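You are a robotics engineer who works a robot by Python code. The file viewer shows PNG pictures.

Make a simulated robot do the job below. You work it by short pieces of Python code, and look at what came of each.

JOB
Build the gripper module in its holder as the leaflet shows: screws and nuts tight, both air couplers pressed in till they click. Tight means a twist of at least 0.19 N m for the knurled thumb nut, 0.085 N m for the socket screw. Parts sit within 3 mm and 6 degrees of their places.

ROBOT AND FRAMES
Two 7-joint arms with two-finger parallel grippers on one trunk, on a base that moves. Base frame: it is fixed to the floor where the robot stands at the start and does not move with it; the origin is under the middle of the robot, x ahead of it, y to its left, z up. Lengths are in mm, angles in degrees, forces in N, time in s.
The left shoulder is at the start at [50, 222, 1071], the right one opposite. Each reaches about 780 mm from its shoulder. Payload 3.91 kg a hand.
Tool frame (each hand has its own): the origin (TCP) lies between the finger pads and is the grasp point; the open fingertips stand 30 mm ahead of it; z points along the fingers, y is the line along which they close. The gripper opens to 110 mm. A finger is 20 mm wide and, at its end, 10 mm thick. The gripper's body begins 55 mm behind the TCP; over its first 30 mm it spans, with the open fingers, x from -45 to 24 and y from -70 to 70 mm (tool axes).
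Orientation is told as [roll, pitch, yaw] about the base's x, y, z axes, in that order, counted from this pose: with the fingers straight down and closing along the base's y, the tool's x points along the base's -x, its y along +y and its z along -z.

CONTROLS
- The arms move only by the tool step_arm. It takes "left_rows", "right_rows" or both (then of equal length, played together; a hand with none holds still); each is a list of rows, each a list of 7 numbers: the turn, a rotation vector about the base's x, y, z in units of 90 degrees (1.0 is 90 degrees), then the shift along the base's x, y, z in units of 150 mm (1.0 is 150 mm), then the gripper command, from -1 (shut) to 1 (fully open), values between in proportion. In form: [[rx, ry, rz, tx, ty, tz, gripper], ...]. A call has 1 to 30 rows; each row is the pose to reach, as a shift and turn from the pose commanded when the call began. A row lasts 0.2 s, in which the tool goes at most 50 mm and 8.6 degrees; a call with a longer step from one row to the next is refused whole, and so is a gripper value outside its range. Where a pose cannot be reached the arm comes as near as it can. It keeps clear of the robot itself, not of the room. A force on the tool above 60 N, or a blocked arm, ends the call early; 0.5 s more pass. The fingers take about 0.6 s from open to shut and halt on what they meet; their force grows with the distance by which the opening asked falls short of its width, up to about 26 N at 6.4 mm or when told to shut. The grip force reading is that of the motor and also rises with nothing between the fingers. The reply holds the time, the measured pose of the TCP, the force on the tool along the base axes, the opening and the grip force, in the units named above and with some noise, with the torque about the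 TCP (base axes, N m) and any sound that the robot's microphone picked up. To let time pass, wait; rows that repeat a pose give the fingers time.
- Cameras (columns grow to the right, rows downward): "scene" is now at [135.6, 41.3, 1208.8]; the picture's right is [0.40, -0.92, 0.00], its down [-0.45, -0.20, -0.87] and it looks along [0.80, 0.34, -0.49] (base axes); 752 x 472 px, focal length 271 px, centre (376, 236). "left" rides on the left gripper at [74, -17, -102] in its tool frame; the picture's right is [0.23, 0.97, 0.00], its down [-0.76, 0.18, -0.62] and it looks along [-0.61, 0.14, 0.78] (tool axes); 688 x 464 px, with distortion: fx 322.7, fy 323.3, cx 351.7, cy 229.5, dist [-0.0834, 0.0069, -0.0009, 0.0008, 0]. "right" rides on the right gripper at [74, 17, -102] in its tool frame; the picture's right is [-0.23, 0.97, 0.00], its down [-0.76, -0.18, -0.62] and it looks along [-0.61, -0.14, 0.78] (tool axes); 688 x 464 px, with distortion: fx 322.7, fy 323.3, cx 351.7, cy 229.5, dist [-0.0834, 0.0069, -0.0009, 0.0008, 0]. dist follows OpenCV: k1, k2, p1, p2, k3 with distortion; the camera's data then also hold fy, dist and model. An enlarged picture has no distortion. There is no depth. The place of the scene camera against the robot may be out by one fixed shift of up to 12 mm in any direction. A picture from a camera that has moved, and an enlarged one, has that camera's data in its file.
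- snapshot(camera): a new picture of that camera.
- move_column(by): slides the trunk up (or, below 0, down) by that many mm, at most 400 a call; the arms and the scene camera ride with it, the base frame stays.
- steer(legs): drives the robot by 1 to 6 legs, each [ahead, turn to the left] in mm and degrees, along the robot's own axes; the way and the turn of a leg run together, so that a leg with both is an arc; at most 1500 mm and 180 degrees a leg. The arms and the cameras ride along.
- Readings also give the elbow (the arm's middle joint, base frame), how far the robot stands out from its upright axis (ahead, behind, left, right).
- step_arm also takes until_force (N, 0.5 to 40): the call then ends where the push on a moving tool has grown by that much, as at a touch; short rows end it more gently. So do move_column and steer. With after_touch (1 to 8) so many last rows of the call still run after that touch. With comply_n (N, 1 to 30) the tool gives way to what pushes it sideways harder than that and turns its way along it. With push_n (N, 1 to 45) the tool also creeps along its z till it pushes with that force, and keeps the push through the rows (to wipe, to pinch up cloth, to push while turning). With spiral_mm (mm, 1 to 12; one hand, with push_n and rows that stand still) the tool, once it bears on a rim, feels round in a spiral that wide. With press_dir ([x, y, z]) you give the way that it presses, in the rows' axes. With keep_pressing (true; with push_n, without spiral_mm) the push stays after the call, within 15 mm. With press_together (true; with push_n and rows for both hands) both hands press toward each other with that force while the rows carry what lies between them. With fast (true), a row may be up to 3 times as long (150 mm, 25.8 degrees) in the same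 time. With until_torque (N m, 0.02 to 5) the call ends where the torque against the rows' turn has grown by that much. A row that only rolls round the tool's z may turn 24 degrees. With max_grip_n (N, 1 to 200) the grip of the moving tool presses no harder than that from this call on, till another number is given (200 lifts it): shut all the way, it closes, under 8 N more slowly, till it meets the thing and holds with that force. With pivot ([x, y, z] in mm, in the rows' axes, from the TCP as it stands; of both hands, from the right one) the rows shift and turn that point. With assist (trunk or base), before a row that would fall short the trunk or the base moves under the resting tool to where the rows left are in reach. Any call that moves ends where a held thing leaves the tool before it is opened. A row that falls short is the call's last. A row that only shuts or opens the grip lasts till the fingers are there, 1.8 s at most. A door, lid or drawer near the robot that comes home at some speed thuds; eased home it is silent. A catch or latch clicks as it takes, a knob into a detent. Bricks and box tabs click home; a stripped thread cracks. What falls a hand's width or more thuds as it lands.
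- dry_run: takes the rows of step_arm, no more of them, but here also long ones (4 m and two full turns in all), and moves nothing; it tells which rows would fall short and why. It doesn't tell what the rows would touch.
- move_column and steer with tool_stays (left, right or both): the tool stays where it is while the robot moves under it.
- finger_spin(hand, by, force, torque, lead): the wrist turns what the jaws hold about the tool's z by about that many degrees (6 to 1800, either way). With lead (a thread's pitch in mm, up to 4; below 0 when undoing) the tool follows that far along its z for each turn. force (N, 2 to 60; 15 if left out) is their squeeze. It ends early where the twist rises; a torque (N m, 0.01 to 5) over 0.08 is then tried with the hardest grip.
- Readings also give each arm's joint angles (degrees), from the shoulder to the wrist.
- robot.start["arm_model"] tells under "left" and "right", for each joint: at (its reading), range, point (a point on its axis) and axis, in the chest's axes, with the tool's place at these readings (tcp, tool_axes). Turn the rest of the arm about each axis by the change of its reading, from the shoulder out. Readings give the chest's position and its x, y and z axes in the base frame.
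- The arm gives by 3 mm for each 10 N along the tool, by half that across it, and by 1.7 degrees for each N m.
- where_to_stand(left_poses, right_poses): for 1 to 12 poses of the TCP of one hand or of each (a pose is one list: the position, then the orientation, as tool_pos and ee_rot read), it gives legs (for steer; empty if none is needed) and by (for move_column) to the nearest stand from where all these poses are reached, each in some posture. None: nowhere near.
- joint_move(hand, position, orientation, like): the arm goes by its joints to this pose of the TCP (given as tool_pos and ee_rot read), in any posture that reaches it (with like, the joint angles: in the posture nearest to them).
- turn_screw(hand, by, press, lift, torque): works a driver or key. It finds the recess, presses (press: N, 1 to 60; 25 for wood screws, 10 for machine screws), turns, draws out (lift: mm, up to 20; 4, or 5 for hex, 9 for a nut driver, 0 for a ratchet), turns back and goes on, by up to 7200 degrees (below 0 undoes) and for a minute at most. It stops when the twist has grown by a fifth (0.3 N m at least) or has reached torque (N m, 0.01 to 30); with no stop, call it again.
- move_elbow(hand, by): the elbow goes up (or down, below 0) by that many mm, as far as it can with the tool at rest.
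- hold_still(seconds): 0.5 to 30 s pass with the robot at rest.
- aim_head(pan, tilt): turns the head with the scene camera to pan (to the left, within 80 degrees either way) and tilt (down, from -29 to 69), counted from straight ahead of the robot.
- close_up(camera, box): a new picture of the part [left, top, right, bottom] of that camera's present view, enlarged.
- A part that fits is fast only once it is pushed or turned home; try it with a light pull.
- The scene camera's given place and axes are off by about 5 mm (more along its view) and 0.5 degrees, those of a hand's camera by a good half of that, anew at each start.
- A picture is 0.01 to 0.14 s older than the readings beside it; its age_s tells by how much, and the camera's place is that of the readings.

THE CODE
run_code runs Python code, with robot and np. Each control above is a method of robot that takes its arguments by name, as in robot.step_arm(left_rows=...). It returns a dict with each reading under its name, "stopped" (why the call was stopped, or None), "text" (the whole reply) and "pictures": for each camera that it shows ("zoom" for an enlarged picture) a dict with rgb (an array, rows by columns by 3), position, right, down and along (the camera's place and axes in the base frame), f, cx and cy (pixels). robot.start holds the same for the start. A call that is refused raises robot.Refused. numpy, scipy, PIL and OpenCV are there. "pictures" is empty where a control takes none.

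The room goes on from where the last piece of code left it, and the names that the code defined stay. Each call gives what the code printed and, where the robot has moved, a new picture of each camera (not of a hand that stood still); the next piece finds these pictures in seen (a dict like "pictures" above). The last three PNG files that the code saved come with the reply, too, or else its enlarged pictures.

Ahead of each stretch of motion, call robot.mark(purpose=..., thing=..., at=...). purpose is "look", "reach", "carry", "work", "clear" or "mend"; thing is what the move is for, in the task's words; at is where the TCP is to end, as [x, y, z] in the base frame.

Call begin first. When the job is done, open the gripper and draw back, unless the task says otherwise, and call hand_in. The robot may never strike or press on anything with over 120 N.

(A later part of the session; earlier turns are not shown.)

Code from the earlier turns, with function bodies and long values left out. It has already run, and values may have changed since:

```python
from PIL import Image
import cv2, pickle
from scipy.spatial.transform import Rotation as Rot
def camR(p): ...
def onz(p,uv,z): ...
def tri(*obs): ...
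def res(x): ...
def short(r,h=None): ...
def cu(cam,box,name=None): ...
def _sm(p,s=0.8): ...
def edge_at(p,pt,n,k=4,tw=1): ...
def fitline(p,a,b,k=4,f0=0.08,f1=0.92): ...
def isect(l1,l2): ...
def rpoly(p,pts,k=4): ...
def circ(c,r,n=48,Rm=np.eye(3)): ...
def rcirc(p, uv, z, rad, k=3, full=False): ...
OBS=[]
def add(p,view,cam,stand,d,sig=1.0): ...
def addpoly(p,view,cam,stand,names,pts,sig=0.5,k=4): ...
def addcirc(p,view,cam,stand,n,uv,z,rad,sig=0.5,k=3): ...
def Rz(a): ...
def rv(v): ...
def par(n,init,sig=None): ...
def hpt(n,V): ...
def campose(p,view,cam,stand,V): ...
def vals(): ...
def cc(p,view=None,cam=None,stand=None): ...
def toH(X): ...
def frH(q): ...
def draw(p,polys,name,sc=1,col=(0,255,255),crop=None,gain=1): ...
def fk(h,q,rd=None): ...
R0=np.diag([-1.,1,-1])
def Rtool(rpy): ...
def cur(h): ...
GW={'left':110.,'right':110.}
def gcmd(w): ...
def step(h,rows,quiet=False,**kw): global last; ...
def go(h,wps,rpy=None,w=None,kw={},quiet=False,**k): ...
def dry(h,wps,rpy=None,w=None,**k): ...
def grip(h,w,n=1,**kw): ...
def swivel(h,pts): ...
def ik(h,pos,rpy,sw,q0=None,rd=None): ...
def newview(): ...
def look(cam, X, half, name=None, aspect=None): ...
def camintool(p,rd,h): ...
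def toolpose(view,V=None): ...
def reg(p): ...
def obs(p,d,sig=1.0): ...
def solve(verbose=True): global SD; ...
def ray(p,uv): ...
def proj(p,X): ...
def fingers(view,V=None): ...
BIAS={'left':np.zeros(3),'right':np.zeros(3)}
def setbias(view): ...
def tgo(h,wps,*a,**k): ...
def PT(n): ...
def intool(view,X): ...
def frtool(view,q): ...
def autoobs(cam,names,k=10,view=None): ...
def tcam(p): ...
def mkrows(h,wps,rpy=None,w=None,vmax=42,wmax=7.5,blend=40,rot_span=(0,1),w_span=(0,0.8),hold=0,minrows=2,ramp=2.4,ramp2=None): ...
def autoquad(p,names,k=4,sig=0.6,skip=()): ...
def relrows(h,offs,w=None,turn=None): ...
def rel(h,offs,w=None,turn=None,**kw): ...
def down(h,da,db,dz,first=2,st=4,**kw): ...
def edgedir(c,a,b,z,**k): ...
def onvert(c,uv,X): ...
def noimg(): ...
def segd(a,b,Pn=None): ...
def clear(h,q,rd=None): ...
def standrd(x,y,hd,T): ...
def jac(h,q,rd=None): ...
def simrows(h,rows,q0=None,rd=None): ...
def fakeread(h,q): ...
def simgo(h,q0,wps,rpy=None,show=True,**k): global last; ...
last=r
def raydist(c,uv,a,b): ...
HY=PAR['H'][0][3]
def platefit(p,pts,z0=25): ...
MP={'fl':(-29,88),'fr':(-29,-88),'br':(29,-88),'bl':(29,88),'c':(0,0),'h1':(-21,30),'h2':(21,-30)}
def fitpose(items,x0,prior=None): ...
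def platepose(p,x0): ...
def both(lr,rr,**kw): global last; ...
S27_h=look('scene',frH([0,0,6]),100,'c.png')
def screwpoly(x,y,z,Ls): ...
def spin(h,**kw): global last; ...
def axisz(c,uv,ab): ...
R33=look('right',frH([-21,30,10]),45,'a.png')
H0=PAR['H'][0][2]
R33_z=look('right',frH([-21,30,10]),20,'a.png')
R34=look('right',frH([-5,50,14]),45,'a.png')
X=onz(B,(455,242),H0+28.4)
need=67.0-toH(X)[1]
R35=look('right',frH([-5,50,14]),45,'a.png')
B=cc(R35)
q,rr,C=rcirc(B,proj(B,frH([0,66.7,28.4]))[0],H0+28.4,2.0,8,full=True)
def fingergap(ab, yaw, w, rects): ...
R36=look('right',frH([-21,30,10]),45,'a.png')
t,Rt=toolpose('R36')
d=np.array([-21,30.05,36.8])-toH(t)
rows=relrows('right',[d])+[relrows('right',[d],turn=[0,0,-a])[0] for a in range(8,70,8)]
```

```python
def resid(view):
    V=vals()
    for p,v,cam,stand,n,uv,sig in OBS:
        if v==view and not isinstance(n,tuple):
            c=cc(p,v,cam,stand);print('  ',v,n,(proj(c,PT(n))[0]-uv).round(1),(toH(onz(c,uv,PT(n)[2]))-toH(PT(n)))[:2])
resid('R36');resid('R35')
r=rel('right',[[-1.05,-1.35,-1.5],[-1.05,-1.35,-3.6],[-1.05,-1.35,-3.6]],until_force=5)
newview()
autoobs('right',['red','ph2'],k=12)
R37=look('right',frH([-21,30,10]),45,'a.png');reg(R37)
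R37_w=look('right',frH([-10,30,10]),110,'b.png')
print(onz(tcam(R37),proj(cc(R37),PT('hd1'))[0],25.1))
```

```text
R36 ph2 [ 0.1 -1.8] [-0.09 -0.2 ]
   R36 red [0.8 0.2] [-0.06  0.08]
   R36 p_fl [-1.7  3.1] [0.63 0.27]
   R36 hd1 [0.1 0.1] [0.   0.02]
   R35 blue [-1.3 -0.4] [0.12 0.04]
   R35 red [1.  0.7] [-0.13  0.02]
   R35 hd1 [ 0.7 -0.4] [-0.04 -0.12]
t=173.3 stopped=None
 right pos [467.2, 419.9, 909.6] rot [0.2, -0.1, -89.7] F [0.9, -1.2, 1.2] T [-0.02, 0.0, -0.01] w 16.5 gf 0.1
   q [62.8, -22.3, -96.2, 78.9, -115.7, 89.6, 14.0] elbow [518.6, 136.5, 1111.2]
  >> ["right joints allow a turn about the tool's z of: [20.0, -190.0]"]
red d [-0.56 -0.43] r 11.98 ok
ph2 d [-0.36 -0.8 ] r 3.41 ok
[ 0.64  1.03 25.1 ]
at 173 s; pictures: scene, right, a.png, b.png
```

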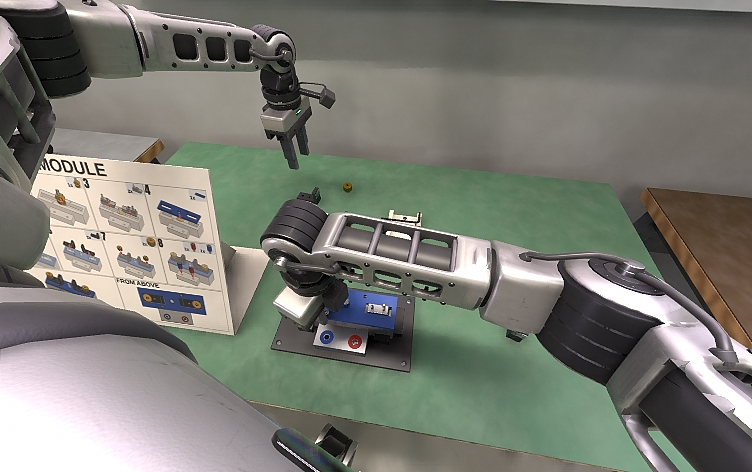

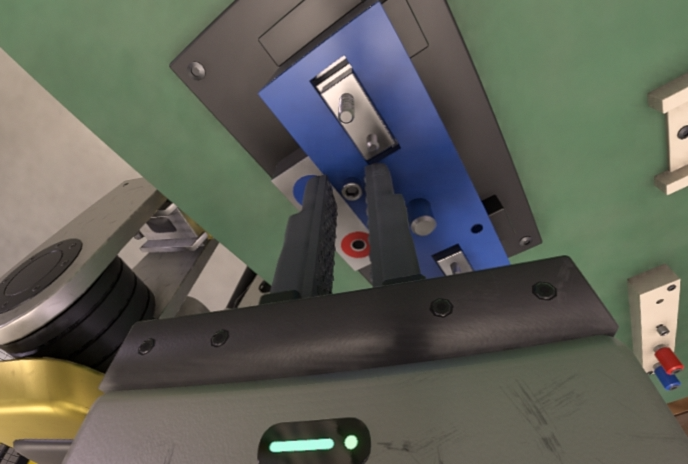

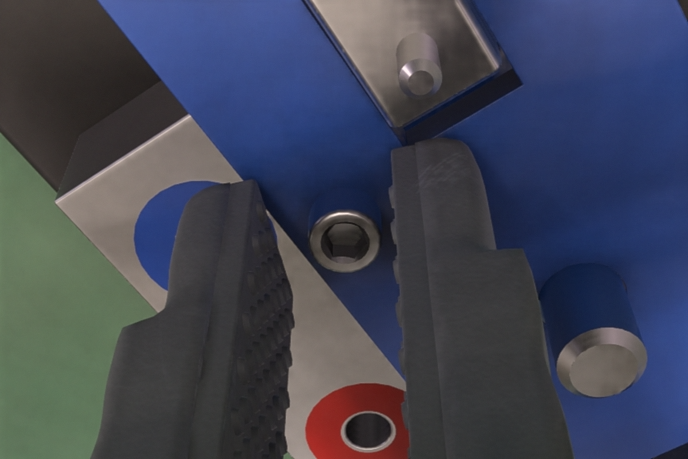

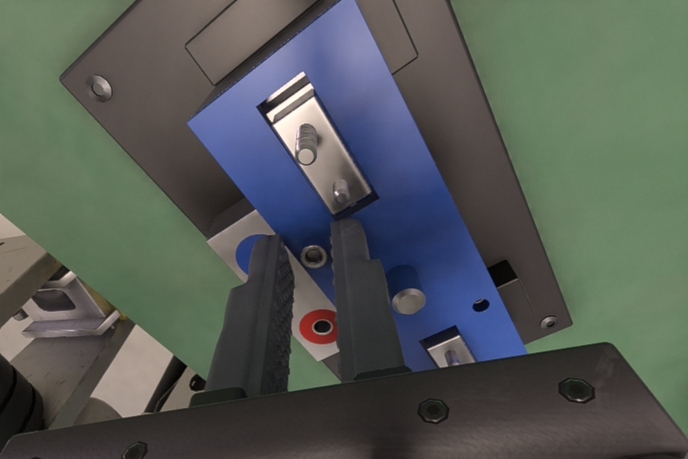

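```python
OBS[:]=[o for o in OBS if not(o[1]=='R36' and o[4]=='p_fl')]
obs(R37,{'hd1':(344.5,241.5)},0.8);solve([])
e=intool('R37',PT('hd1'));print('head in tool',e,toH(toolpose('R37')[0]))
assert np.hypot(e[0],e[1])<0.6
robot.mark(purpose='work',thing='first socket screw: tighten',at=frH([-21,30,37]).tolist())
r=grip('right',0,2,max_grip_n=200)
def twist(h,deg,stepdeg=2.5,**kw):
    ax=(Rtool(last[h+'_ee_rot'])@R0)[:,2];n=int(np.ceil(abs(deg)/stepdeg))
    return step(h,[[float(v) for v in(*(ax*deg*(i+1)/n/90),0,0,0,gcmd(GW[h]))] for i in range(n)],**kw)
R38=cu('right',[292,150,408,228],'a.png')
r=twist('right',45,until_torque=0.12)
R39=cu('right',[292,150,408,228],'b.png')
r=robot.hold_still(seconds=0.5);last=r;print(r['text'])
```

```text
rms 0.5087031981471963
R32 true-reading [ 0.28 -0.18 -0.06]
R33 true-reading [ 0.3   0.29 -0.06]
R34 true-reading [ 0.21 -0.45  0.04]
R35 true-reading [-0.11  0.45 -0.15]
R36 true-reading [0.79 1.24 0.27]
R37 true-reading [ 1.19 -0.41  0.3 ]
head in tool [ 0.35  0.73 24.98] [-21.58  29.87  36.38]
Traceback (most recent call last):
  File "code75", line 5, in <module>
    assert np.hypot(e[0],e[1])<0.6
           ^^^^^^^^^^^^^^^^^^^^^^^
AssertionError
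at 173 s; pictures: none, as the robot has not moved
```

```python
robot.mark(purpose='work',thing='first socket screw: tighten',at=frH([-21,30,37]).tolist())
o=[0.65,0.15,0.3]
r=step('right',relrows('right',[o])+relrows('right',[o,o],w=0),max_grip_n=200)
def twist(h,deg,stepdeg=2.5,**kw):
    ax=(Rtool(last[h+'_ee_rot'])@R0)[:,2];n=int(np.ceil(abs(deg)/stepdeg))
    return step(h,[[float(v) for v in(*(ax*deg*(i+1)/n/90),0,0,0,gcmd(GW[h]))] for i in range(n)],**kw)
R38=cu('right',[292,150,408,228],'a.png')
r=twist('right',45,until_torque=0.12)
R39=cu('right',[292,150,408,228],'b.png')
r=robot.hold_still(seconds=0.5);last=r;print(r['text'])
```

```text
t=174.2 stopped=None
 right pos [467.7, 420.2, 909.7] rot [0.1, -0.1, -89.7] F [-0.2, -1.1, 0.5] T [-0.01, 0.07, -0.01] w 8.9 gf 26.1
   q [62.8, -22.3, -96.2, 78.7, -115.6, 89.6, 13.8] elbow [518.6, 136.5, 1111.2]
  >> ["right joints allow a turn about the tool's z of: [20.0, -190.0]"]
t=180.1 stopped=None
 right pos [467.6, 420.3, 909.7] rot [0.0, 0.0, -134.6] F [-0.5, 0.6, 0.5] T [-0.01, 0.01, 0.05] w 8.9 gf 25.7
   q [60.4, -22.1, -94.3, 78.7, -118.2, 91.6, 57.6] elbow [516.0, 135.9, 1102.4]
  >> ["right joints allow a turn about the tool's z of: [0.0, -230.0]"]
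t: 180.6
left_tool_pos: [717.8, 663.3, 975.1]
left_ee_rot: [0.0, 0.1, 103.9]
left_force: [1.1, 0.5, -0.3]
left_mean force: [-0.08, -0.21, -0.22]
left_ft_torque: [0.02, 0.01, 0.0]
left_gripper_width: 44.5
left_grasp_force: 0.0
left_joint angles: [96.2, 57.6, -114.6, 70.4, -79.9, 73.1, -67.1]
left_elbow: [444.0, 691.4, 1248.5]
right_tool_pos: [467.6, 420.3, 909.7]
right_ee_rot: [0.1, 0.0, -134.7]
right_force: [0.7, 0.2, 0.5]
right_mean force: [0.04, 0.04, -0.39]
right_ft_torque: [0.01, -0.01, -0.01]
right_gripper_width: 8.9
right_grasp_force: 26.2
right_joint angles: [60.4, -22.1, -94.3, 78.6, -118.3, 91.6, 57.8]
right_elbow: [516.0, 135.9, 1102.4]
trunk travel left (down, up): [-477.0, 5.0]
robot x, y, heading: [232.8, 217.0, 1.8]
stands out: [560.0, 293.0, 529.0, 293.0]
chest position: [231.4, 218.8, 1235.9]
chest axes: [[0.9996, 0.0282, 0.0], [-0.0282, 0.9996, 0.0], [0.0, 0.0, 1.0]]
head pan, tilt: [28.1, 52.0]
at 181 s; pictures: scene, right, a.png, b.png
```

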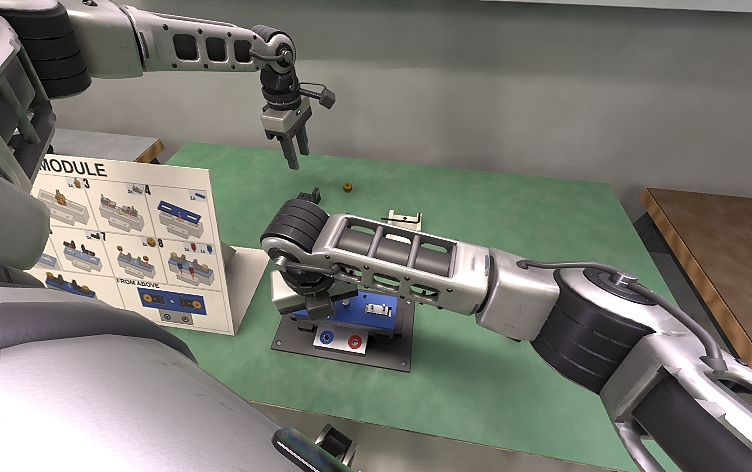

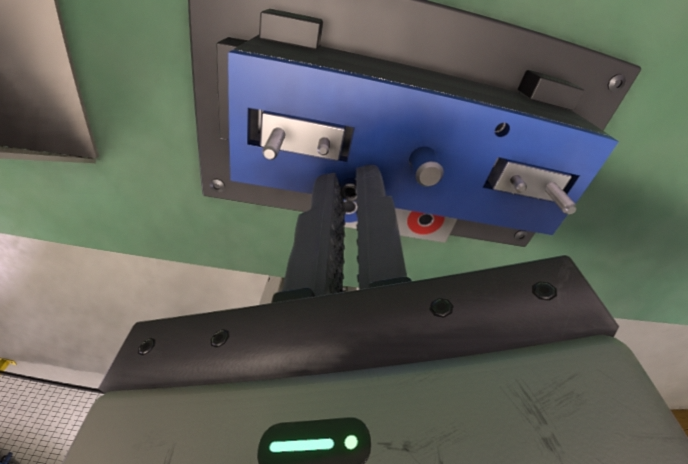

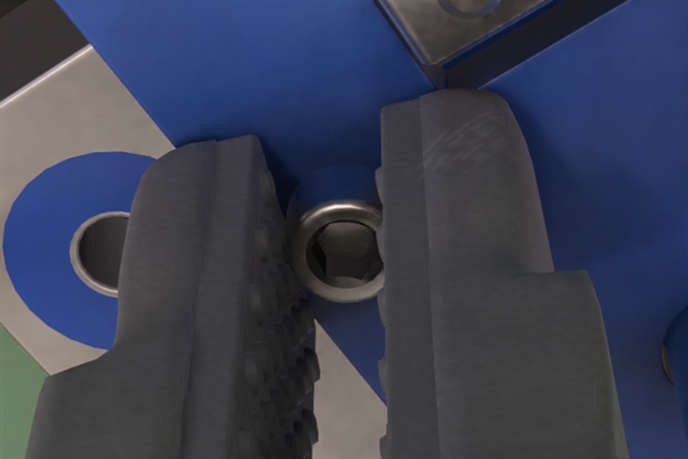

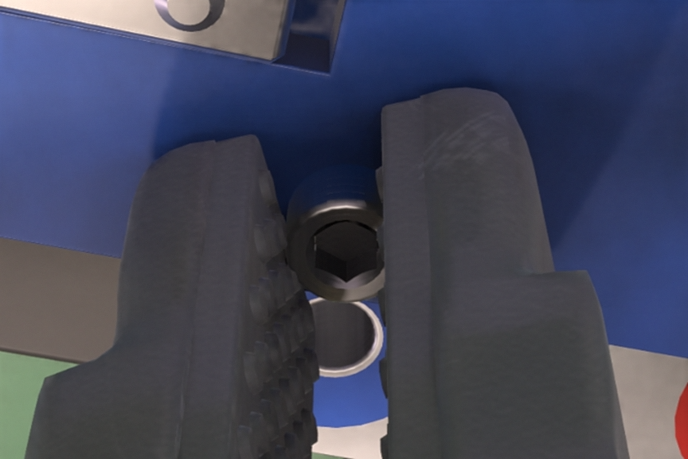

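```python
def rectify(c,C,half,n=400,Rm=None,gain=1):
    # view from above of the level plane round C; up = +a, left = +b
    Rm=Rz(HY) if Rm is None else Rm;s=np.linspace(half,-half,n);aa,bb=np.meshgrid(s,s,indexing='ij')
    X=np.array(C)+np.stack([aa,bb,0*aa],-1).reshape(-1,3)@Rm.T;uv=proj(c,X).reshape(n,n,2).astype(np.float32)
    im=cv2.remap(c['rgb'],uv[...,0],uv[...,1],cv2.INTER_CUBIC);return (255*(im/255.)**(1/gain)).astype(np.uint8)
def headview(p,z=11.8,uv=(340,252)):
    c=cc(p);return rectify(c,onz(c,uv,H0+z),7,330,gain=1.9)
r=twist('right',9,3,until_torque=0.10)
R40=cu('right',[292,150,408,228])
Image.fromarray(np.hstack([headview(R37,uv=(344.5,241.5)),headview(R38,uv=(345,252)),headview(R39,uv=(345,252)),headview(R40,uv=(345,252))])).save('a.png')
```

```text
t=182.0 stopped=None
 right pos [467.6, 420.2, 909.7] rot [0.0, 0.2, -143.9] F [-0.1, -0.2, -0.3] T [0.03, 0.01, 0.05] w 8.2 gf 25.4
   q [60.6, -22.1, -94.5, 78.8, -118.1, 91.4, 67.1] elbow [517.5, 133.8, 1101.1]
  >> ["right joints allow a turn about the tool's z of: [0.0, -240.0]"]
at 182 s; pictures: scene, right, a.png
```

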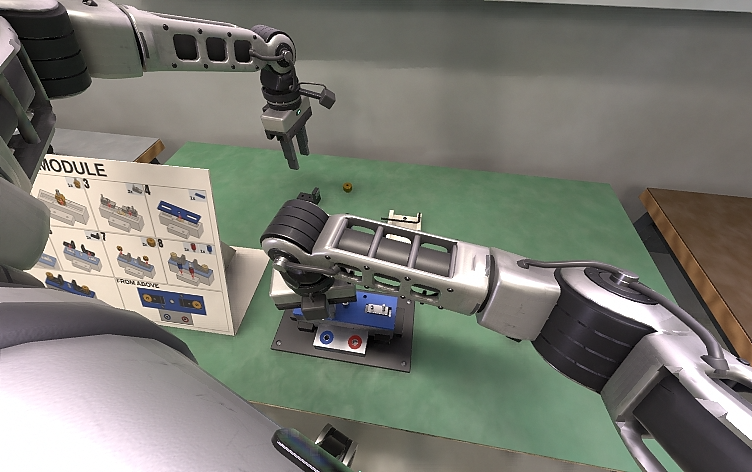

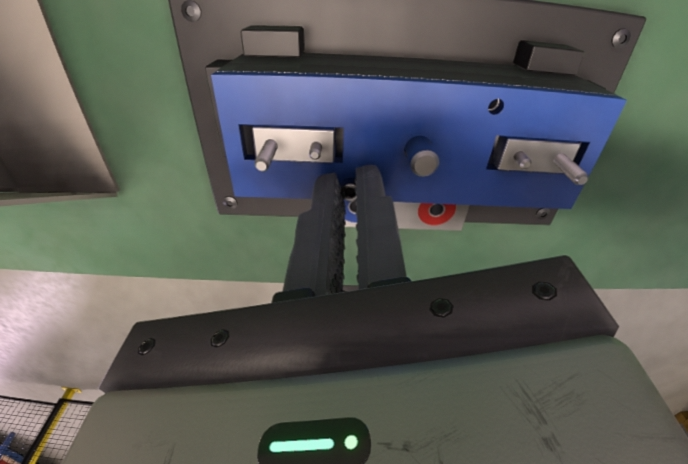

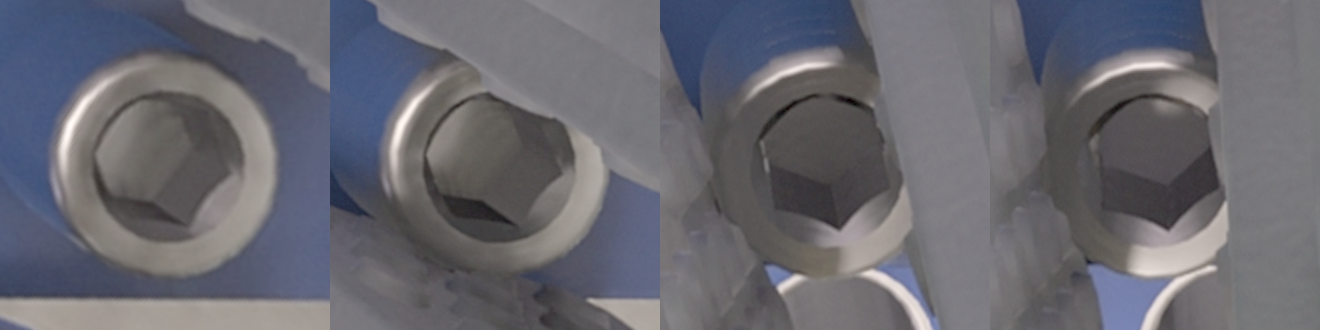

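```python
print(robot.dry_run(right_rows=[[0,0,0,0,0,0,-1]]).keys())
def meanT(h,n=8):
    global last
    Ts=[]
    for i in range(n):
        r=robot.hold_still(seconds=0.5);last=r;Ts.append(r[h+'_ft_torque'])
    Ts=np.array(Ts);print('Tz',Ts[:,2],'mean',Ts.mean(0).round(3).tolist(),'F',r[h+'_mean force'],r['t']);return Ts[:,2].mean()
meanT('right',8)
```

```text
dict_keys(['stopped', 'text', 'every row is in reach', 'pictures'])
Tz [ 0.   -0.01  0.04 -0.03  0.01 -0.01 -0.03  0.01] mean [0.009, 0.005, -0.002] F [0.39, -0.55, -0.2] 186.1
at 186 s; pictures: scene
```

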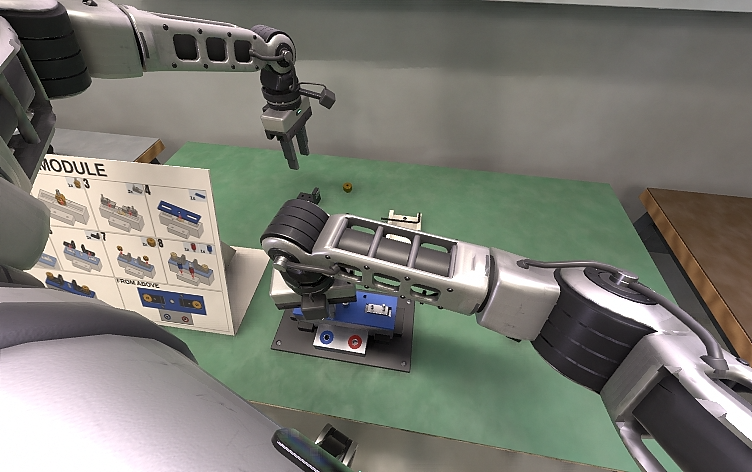

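```python
r=twist('right',17,17,until_torque=0.11,fast=True)
R41=cu('right',[292,150,408,228],'b.png')
Image.fromarray(np.hstack([headview(R38,uv=(345,252)),headview(R40,uv=(345,252)),headview(R41,uv=(345,252))])).save('a.png')
```

```text
t=186.9 stopped=stopped in row 1 (right hand): the torque grew by the amount asked; the commanded pose is now the measured one
 right pos [466.9, 420.1, 909.7] rot [0.1, 0.2, -158.2] F [1.3, 0.7, 0.6] T [0.01, 0.02, -0.03] w 8.3 gf 26.4
   q [60.4, -22.1, -94.3, 79.0, -118.4, 91.7, 81.6] elbow [515.6, 134.8, 1103.2]
  >> ["right joints allow a turn about the tool's z of: [0.0, -250.0]", 'stopped in row 1 (right hand): the torque grew by the amount asked; the commanded pose is now the measured one']
at 187 s; pictures: scene, right, b.png, a.png
```

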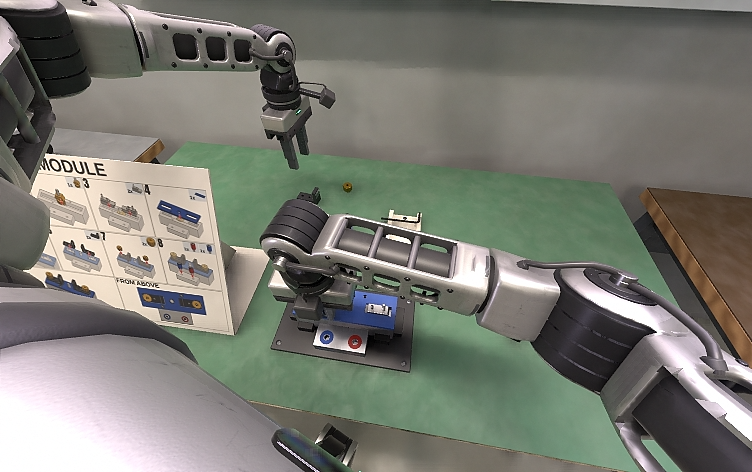

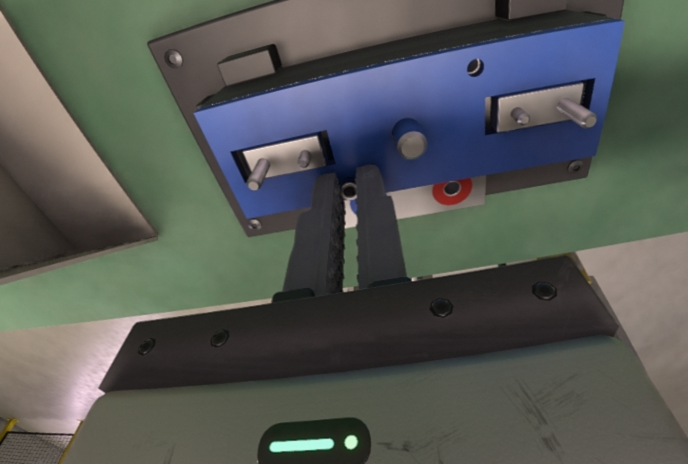

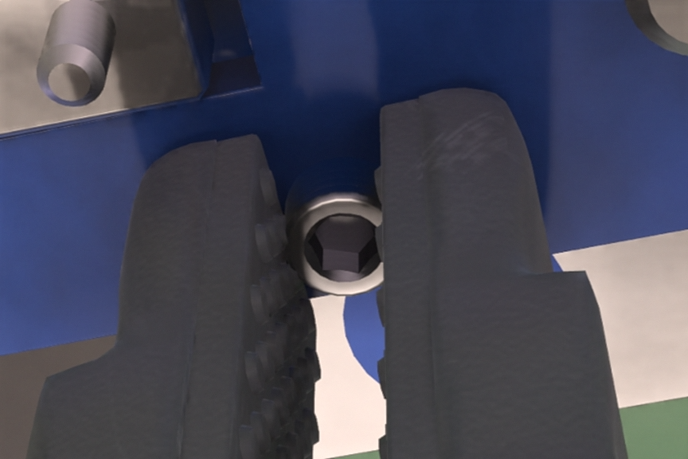

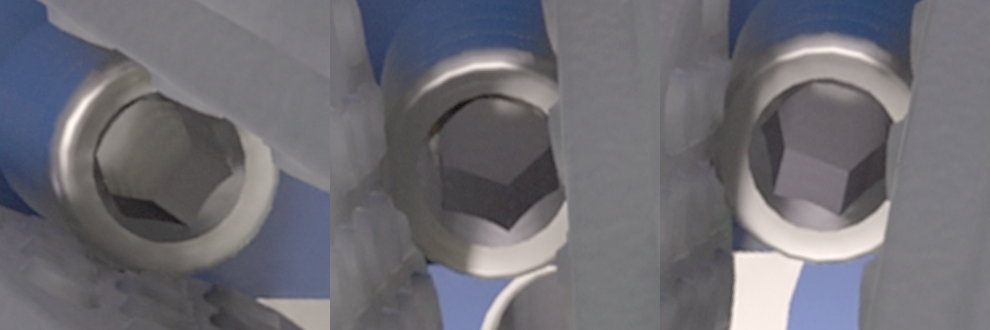

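```python
newview();R41=look('right',frH([-21,30,10]),45,'b.png');reg(R41);autoobs('right',['ph2','red'],k=12)
r=grip('right',17,quiet=True)
r=twist('right',-68,17,until_torque=0.04,fast=True)
if r['stopped']:
    r=twist('right',last['right_ee_rot'][2]+90,17)
newview();autoobs('right',['ph2','red'],k=12)
R42=look('right',frH([-21,30,10]),20,'a.png');reg(R42)
```

```text
ph2 d [ 1.1  -1.35] r 3.44 ok
red d [ 1.04 -1.39] r 11.97 ok
  >> ["right joints allow a turn about the tool's z of: [0.0, -250.0]"]
t=188.8 stopped=None
 right pos [466.2, 419.3, 910.4] rot [0.2, 0.1, -89.9] F [0.4, 0.0, 0.9] T [-0.01, -0.04, 0.03] w 17.5 gf 0.1
   q [68.2, -22.9, -100.5, 79.3, -109.7, 84.8, 16.5] elbow [531.6, 141.1, 1133.6]
  >> ["right joints allow a turn about the tool's z of: [70.0, -190.0]"]
ph2 d [ 0.41 -0.56] r 3.40 ok
red d [ 0.56 -0.64] r 11.92 ok
at 189 s; pictures: scene, right, b.png, a.png
```

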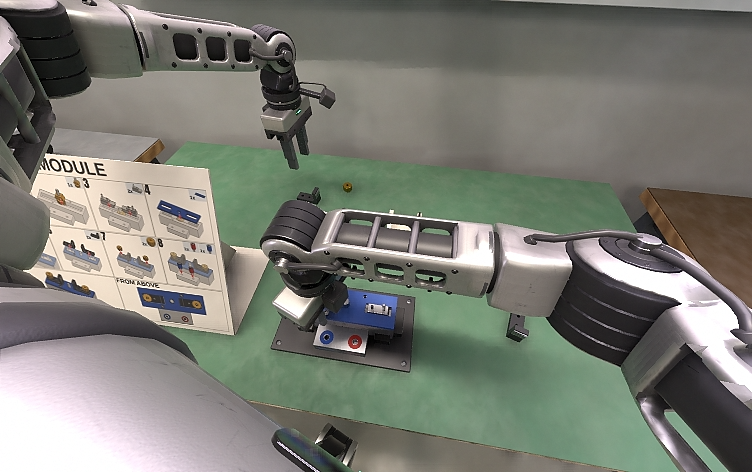

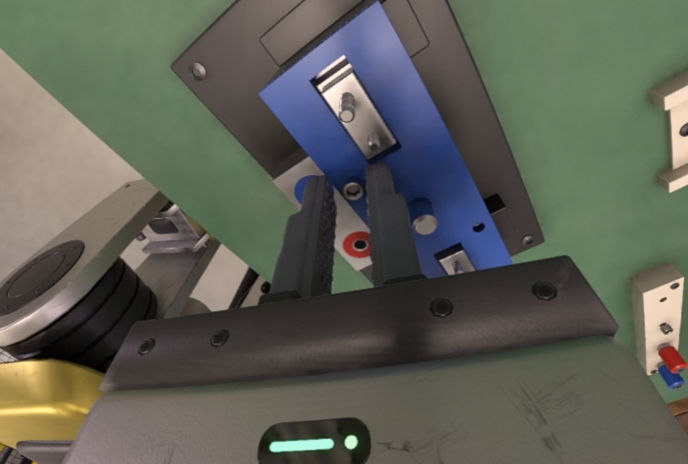

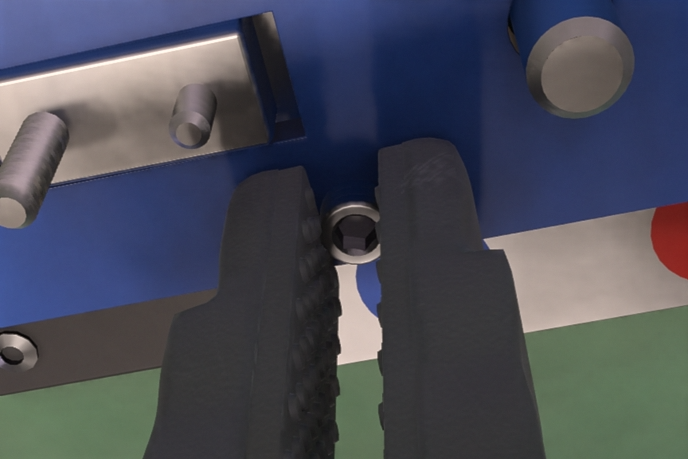

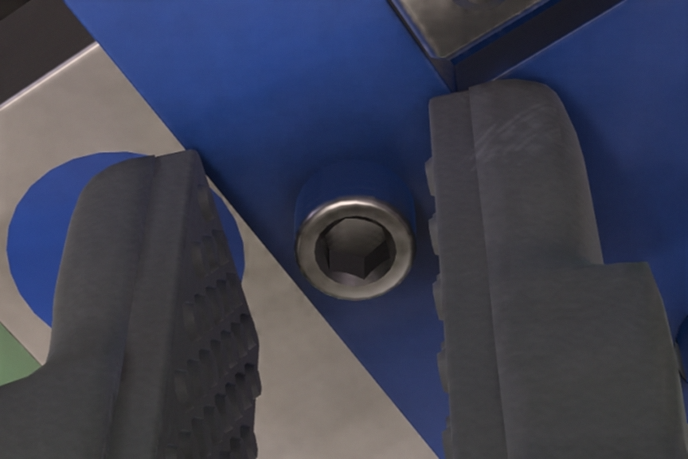

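```python
obs(R42,{'hd1':(354,252)},1.2);solve([])
t=toH(toolpose('R42')[0]);e=intool('R42',PT('hd1'));print('head in tool',e,t)
o=np.r_[toH(PT('hd1'))[:2]-t[:2],36.7-t[2]];print(o)
r=step('right',relrows('right',[o])+relrows('right',[o,o],w=0),quiet=True);short(r,'right')
def stroke(h,angles,wopen=None,**kw):
    ax=(Rtool(last[h+'_ee_rot'])@R0)[:,2]
    rows=[[float(v) for v in(*(ax*a/90),0,0,0,gcmd(GW[h]))] for a in angles]
    if wopen: rows.append(rows[-1][:6]+[gcmd(wopen)])
    return step(h,rows,**kw)
r=stroke('right',[12,26,40,52,58],wopen=17)
newview();autoobs('right',['ph2','red'],k=12)
R43=look('right',frH([-21,30,10]),20,'b.png');reg(R43)
solve([])
Image.fromarray(np.hstack([rectify(cc(p),PT('hd1'),5,400,gain=2.0) for p in (R37,R42,R43)])).save('a.png')
print(intool('R43',PT('hd1')))
```

```text
rms 0.5180056211618224
R34 true-reading [ 0.17 -0.46  0.03]
R35 true-reading [-0.15  0.44 -0.15]
R36 true-reading [0.62 1.21 0.33]
R37 true-reading [ 1.02 -0.42  0.35]
R38 true-reading [ 1.04 -0.58  0.3 ]
R39 true-reading [ 1.27 -0.08 -0.35]
Traceback (most recent call last):
  File "code81", line 3, in <module>
    t=toH(toolpose('R42')[0]);e=intool('R42',PT('hd1'));print('head in tool',e,t)
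          ~~~~~~~~^^^^^^^
  File "code21", line 9, in toolpose
    V=V or vals();p,cam,stand,rd=VIEWS[view];o,Rc=campose(p,view,cam,stand,V);ct=V['ct_'+cam]
                                 ~~~~~^^^^^^
KeyError: 'R42'
at 189 s; pictures: none, as the robot has not moved
```

```python
_toolpose=toolpose
def toolpose(view,V=None): return _toolpose(view['view'] if isinstance(view,dict) else view,V)
import io,contextlib
def qsolve():
    s=io.StringIO()
    with contextlib.redirect_stdout(s): solve([])
    print(' | '.join(l for l in s.getvalue().split('\n') if l.startswith(('rms','  out'))))
t=toH(toolpose(R42)[0]);e=intool(R42,PT('hd1'));print('head in tool',e,t)
o=np.r_[toH(PT('hd1'))[:2]-t[:2],36.7-t[2]];print(o)
assert np.abs(o).max()<2.5
r=step('right',relrows('right',[o])+relrows('right',[o,o],w=0))
def stroke(h,angles,wopen=None,**kw):
    ax=(Rtool(last[h+'_ee_rot'])@R0)[:,2]
    rows=[[float(v) for v in(*(ax*a/90),0,0,0,gcmd(GW[h]))] for a in angles]
    if wopen: rows.append(rows[-1][:6]+[gcmd(wopen)])
    return step(h,rows,**kw)
r=stroke('right',[12,26,40,52,58],wopen=17)
newview();autoobs('right',['ph2','red'],k=12)
R43=look('right',frH([-21,30,10]),20,'b.png');reg(R43)
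qsolve()
Image.fromarray(np.hstack([rectify(cc(p),PT('hd1'),5,400,gain=2.0) for p in (R37,R42,R43)])).save('a.png')
print(intool(R43,PT('hd1')))
```

```text
head in tool [ 0.64  1.4  24.77] [-22.47  29.91  36.48]
[1.65 0.12 0.22]
t=189.6 stopped=None
 right pos [469.1, 419.7, 910.7] rot [0.0, -0.1, -90.2] F [-0.8, -1.7, 0.5] T [-0.05, 0.05, 0.0] w 8.3 gf 26.1
   q [68.3, -23.1, -100.2, 78.8, -109.5, 85.0, 16.3] elbow [530.5, 138.3, 1132.2]
  >> ["right joints allow a turn about the tool's z of: [60.0, -190.0]"]
t=191.1 stopped=None
 right pos [469.1, 419.7, 910.8] rot [0.1, 0.2, -148.4] F [0.5, -0.1, -0.6] T [0.01, 0.01, 0.01] w 16.5 gf 0.1
   q [62.5, -22.3, -95.6, 78.9, -116.1, 90.3, 72.6] elbow [523.0, 136.5, 1109.6]
  >> ["right joints allow a turn about the tool's z of: [0.0, -240.0]"]
ph2 d [1.58 0.06] r 3.45 ok
red d [1.06 0.12] r 12.01 ok
rms 0.5171373961530269
[ 0.01 -0.25 25.71]
at 191 s; pictures: scene, right, b.png, a.png
```

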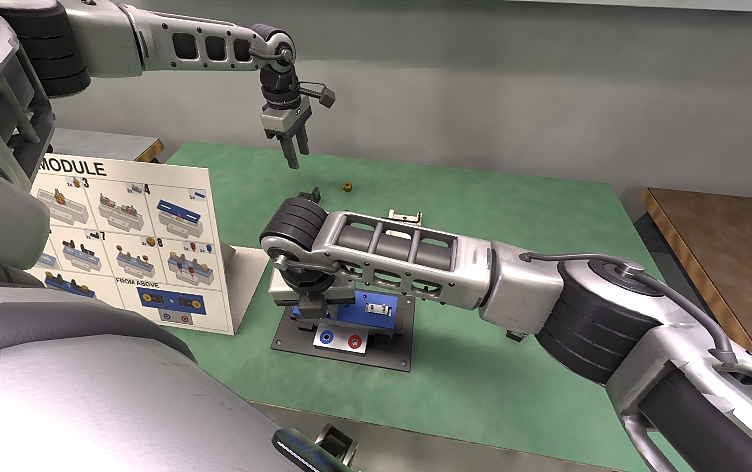

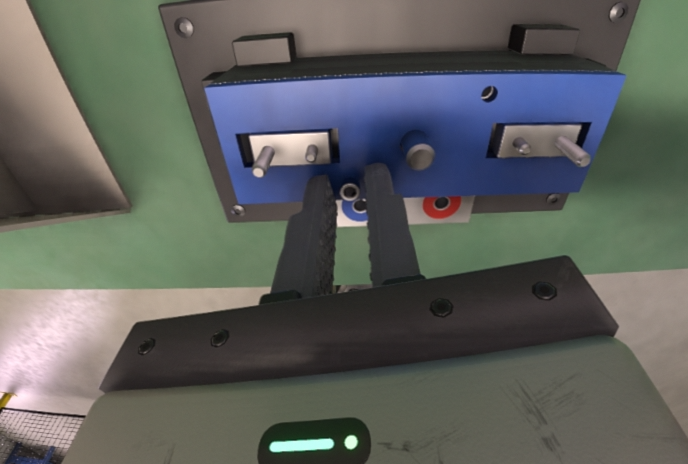

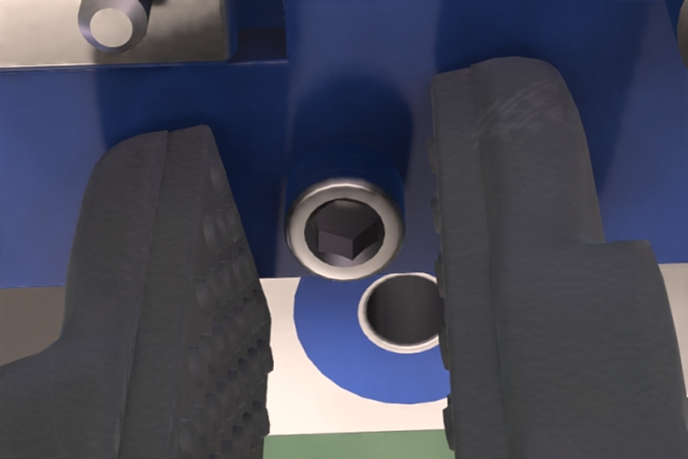

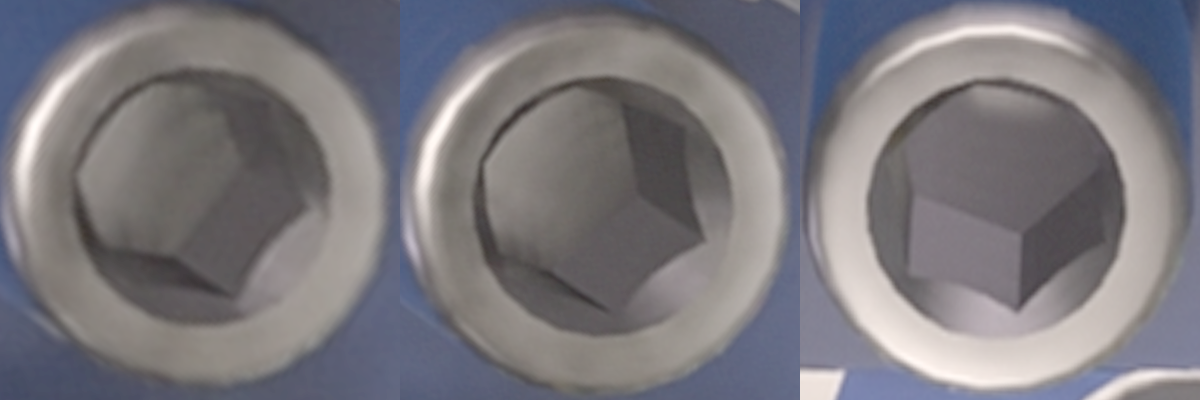

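```python
def hv(p,uv,half=4.2,n=380):
    c=cc(p);im=rectify(c,onz(c,uv,H0+11.8),half,n).astype(float).mean(-1)
    im=np.log(im+6);lo,hi=np.percentile(im,[1,90]);return np.clip((im-lo)/(hi-lo)*255,0,255).astype(np.uint8)
row1=np.hstack([hv(R33_z,(334,242)),hv(R38,(345,253)),hv(R39,(345,252))])
row2=np.hstack([hv(R40,(345,252)),hv(R41,(354,233)),hv(R42,(354,252))])
row3=np.hstack([hv(R43,(344,232)),hv(R34,(148,271)),hv(R35,(153,259.5))])
Image.fromarray(np.vstack([row1,row2,row3])).save('a.png')
```

```text
at 191 s; pictures: a.png
```

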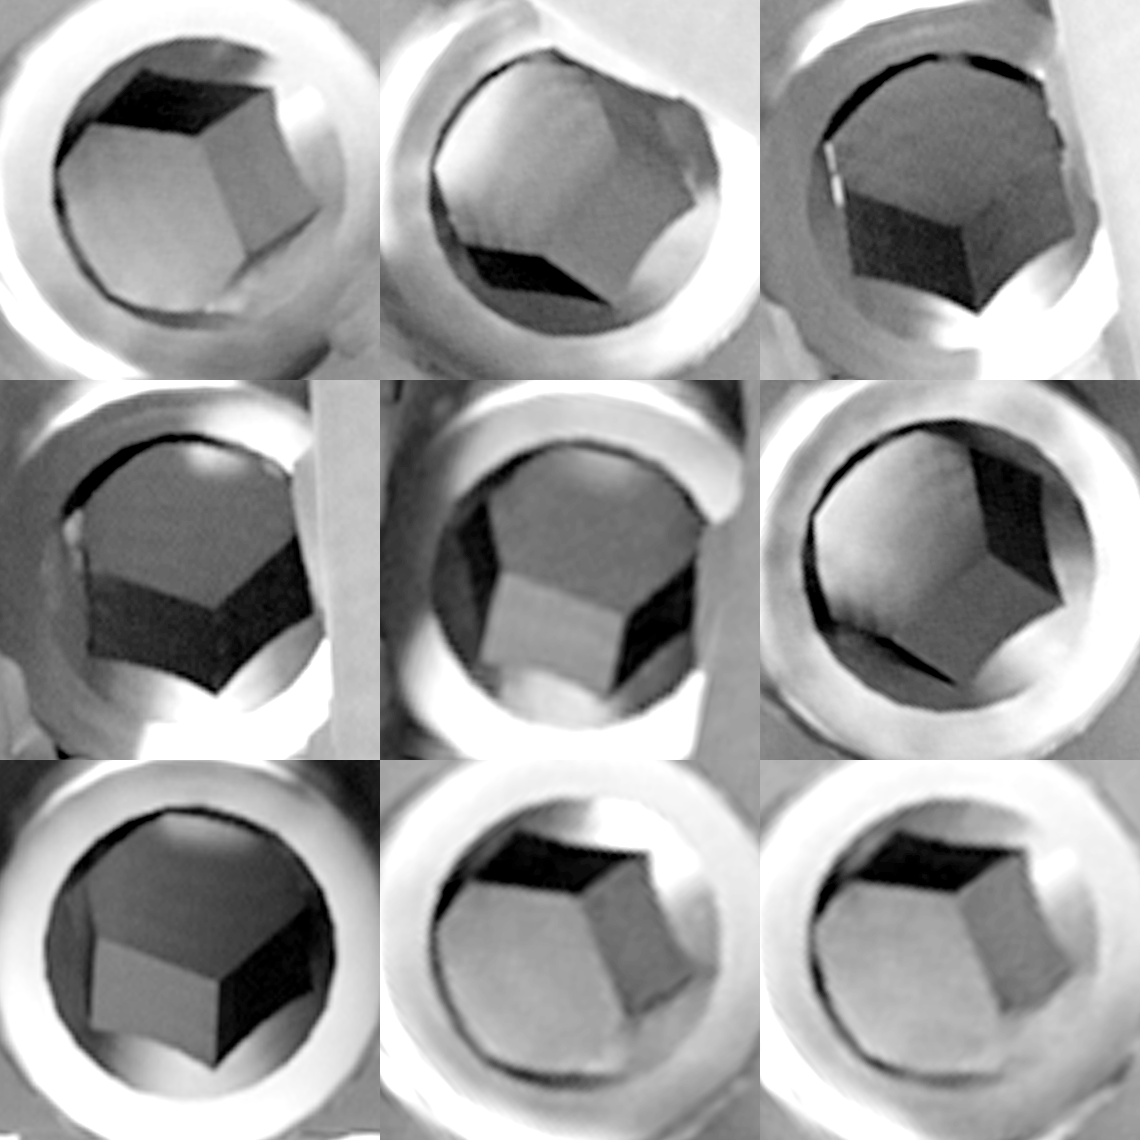

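```python
s2=PT('scr2').copy();gs=s2+[0,0,25.0];BIAS['right']=np.array([0.1,0,0.1])
robot.mark(purpose='reach',thing='second socket screw (step 5)',at=gs.tolist())
wp=[frH([-21,29,88]),frH([*toH(gs)[:2],80]),gs+[0,0,15]]
r=tgo('right',wp,[0,0,-62],24,blend=24,rot_span=(0.1,0.88),w_span=(0.2,0.7),vmax=36,ramp=3.5,ramp2=4)
newview()
autoobs('scene',['blue','red','ph2','cblue'])
R44=look('right',s2+[0,0,0],45,'a.png');reg(R44)
R44_w=look('right',s2+[-10,30,-8],80,'b.png')
S44_h=look('scene',frH([0,0,6]),100,'c.png')
```

```text
t=195.2 stopped=None
 right pos [736.3, 161.9, 886.9] rot [0.1, -0.4, -61.9] F [-0.3, 0.1, 0.6] T [0.02, 0.01, -0.04] w 22.8 gf 0.1
   q [72.5, 16.6, -92.9, 69.9, -103.7, 77.2, -61.2] elbow [565.5, -61.7, 1143.5]
  >> ["right joints allow a turn about the tool's z of: [240.0, -110.0]"]
blue d [-0.49 -0.11] r 11.95 ok
red d [-0.56 -0.19] r 11.94 ok
ph2 d [-0.73 -0.55] r 3.39 ok
cblue d [-0.22  0.08] r 3.11 ok
at 195 s; pictures: scene, right, a.png, b.png, c.png
```

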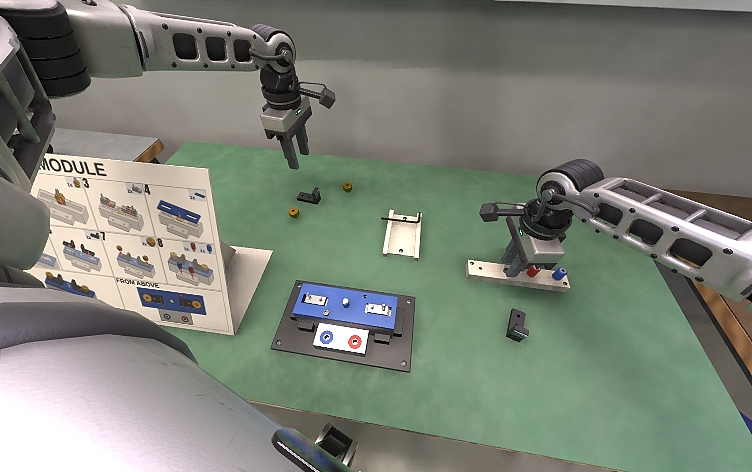

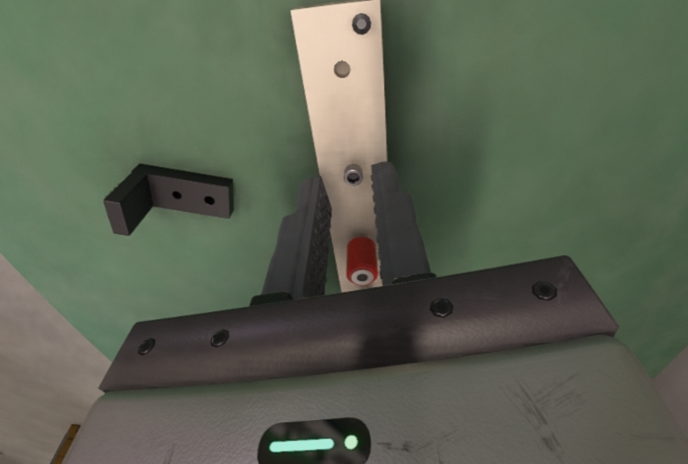

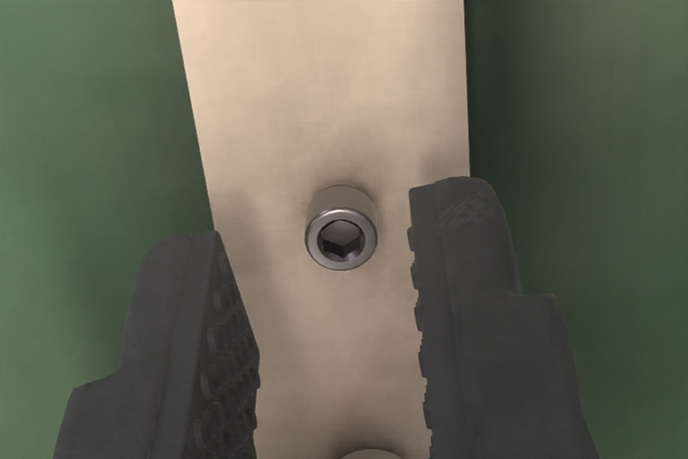

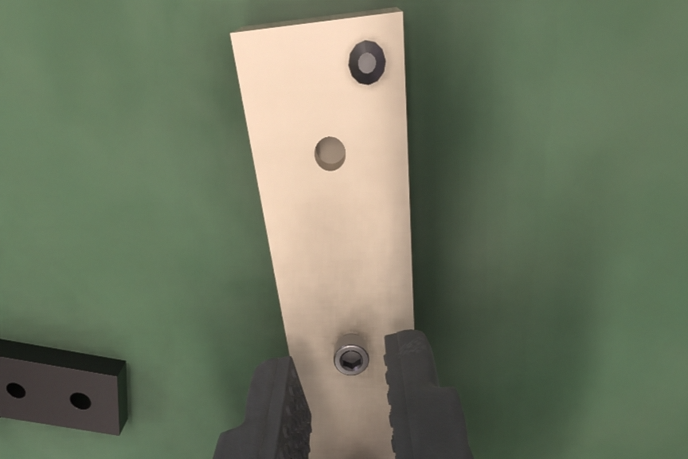

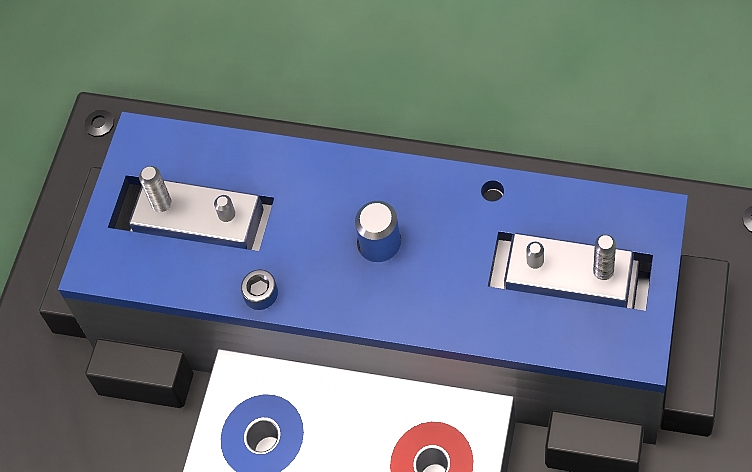

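```python
OBS[:]=[o for o in OBS if not(o[1]==S44_h['view'] and o[4]=='cblue')]
obs(R44,{'scr2':(341,240.5)},1.0);obs(R44_w,{'r_fl':(230,33),'r_bl':(402,12),'rs1':(367.5,63)},0.9)
qsolve()
for p in (S27_h,S44_h):
    A=cc(p);pr=proj(A,[frH([*MP[n],5.85]) for n in ['fl','fr','br','bl']]);qq=rpoly(p,pr,k=3)
    print([toH(onz(A,u,H0+5.85))[:2] for u in qq])
    for ab,z,rad in [((21,-30),5.85,3.38),((0,0),22,4.5),((0,66.5),28.4,2.1),((0,-66.6),28.4,2.1),((-51.9,25),-22.1,12),((-51.9,-25),-22.1,12),((48,113),-46.3,5)]:
        q,rr,C=rcirc(A,proj(A,frH([*ab,z]))[0],H0+z,rad,3,full=True);print('  ',toH(C),round(rr,2))
    l=edgedir(A,*proj(A,[PT('p_bl'),PT('p_br')]),H0-22.1);print('port block edge',l)
setbias(R44['view']);s2=PT('scr2').copy();gs=s2+[0,0,25.0];print(intool(R44,s2))
r=tgo('right',[gs+[0,0,7],gs],vmax=8,blend=4)
newview()
R45=look('right',s2+[0,0,0],45,'a.png');reg(R45)
R45_w=look('right',s2+[-10,30,-8],80,'b.png')
```

```text
rms 0.5185250041784137
[array([-28.88,  88.3 ]), array([-28.95, -88.05]), array([ 29.04, -88.  ]), array([29.17, 88.31])]
   [ 21.11 -29.93   5.84] 3.4
   [ 0.43  0.33 21.99] 4.52
   [ 0.36 67.3  28.39] 2.01
   [  0.41 -66.69  28.39] 2.0
   [-51.97  25.04 -22.11] 11.96
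   [-51.95 -25.08 -22.11] 11.96
   [ 48.7  113.85 -46.31] 4.93
port block edge -69.19004423246194
[array([-28.87,  88.17]), array([-29.17, -88.19]), array([ 28.87, -88.29]), array([29.23, 88.1 ])]
   [ 21.01 -30.17   5.84] 3.4
   [ 0.09 -0.39 21.99] 4.52
   [ 0.5  65.87 28.39] 2.01
   [  0.22 -66.7   28.39] 2.0
   [-51.9   25.17 -22.11] 11.95
   [-51.99 -24.97 -22.11] 11.94
   [ 48.06 111.86 -46.31] 4.36
port block edge -69.3980503046708
bias right [-0.2   1.18  0.25]
[-0.23  1.44 38.67]
t=196.3 stopped=None
 right pos [739.6, 164.5, 873.0] rot [0.1, -0.4, -61.9] F [-0.2, 0.8, -0.4] T [0.01, 0.01, 0.02] w 22.8 gf 0.1
   q [71.3, 15.3, -93.3, 67.2, -104.2, 75.8, -62.3] elbow [565.7, -52.4, 1140.3]
  >> ["right joints allow a turn about the tool's z of: [240.0, -110.0]"]
at 196 s; pictures: scene, right, a.png, b.png
```

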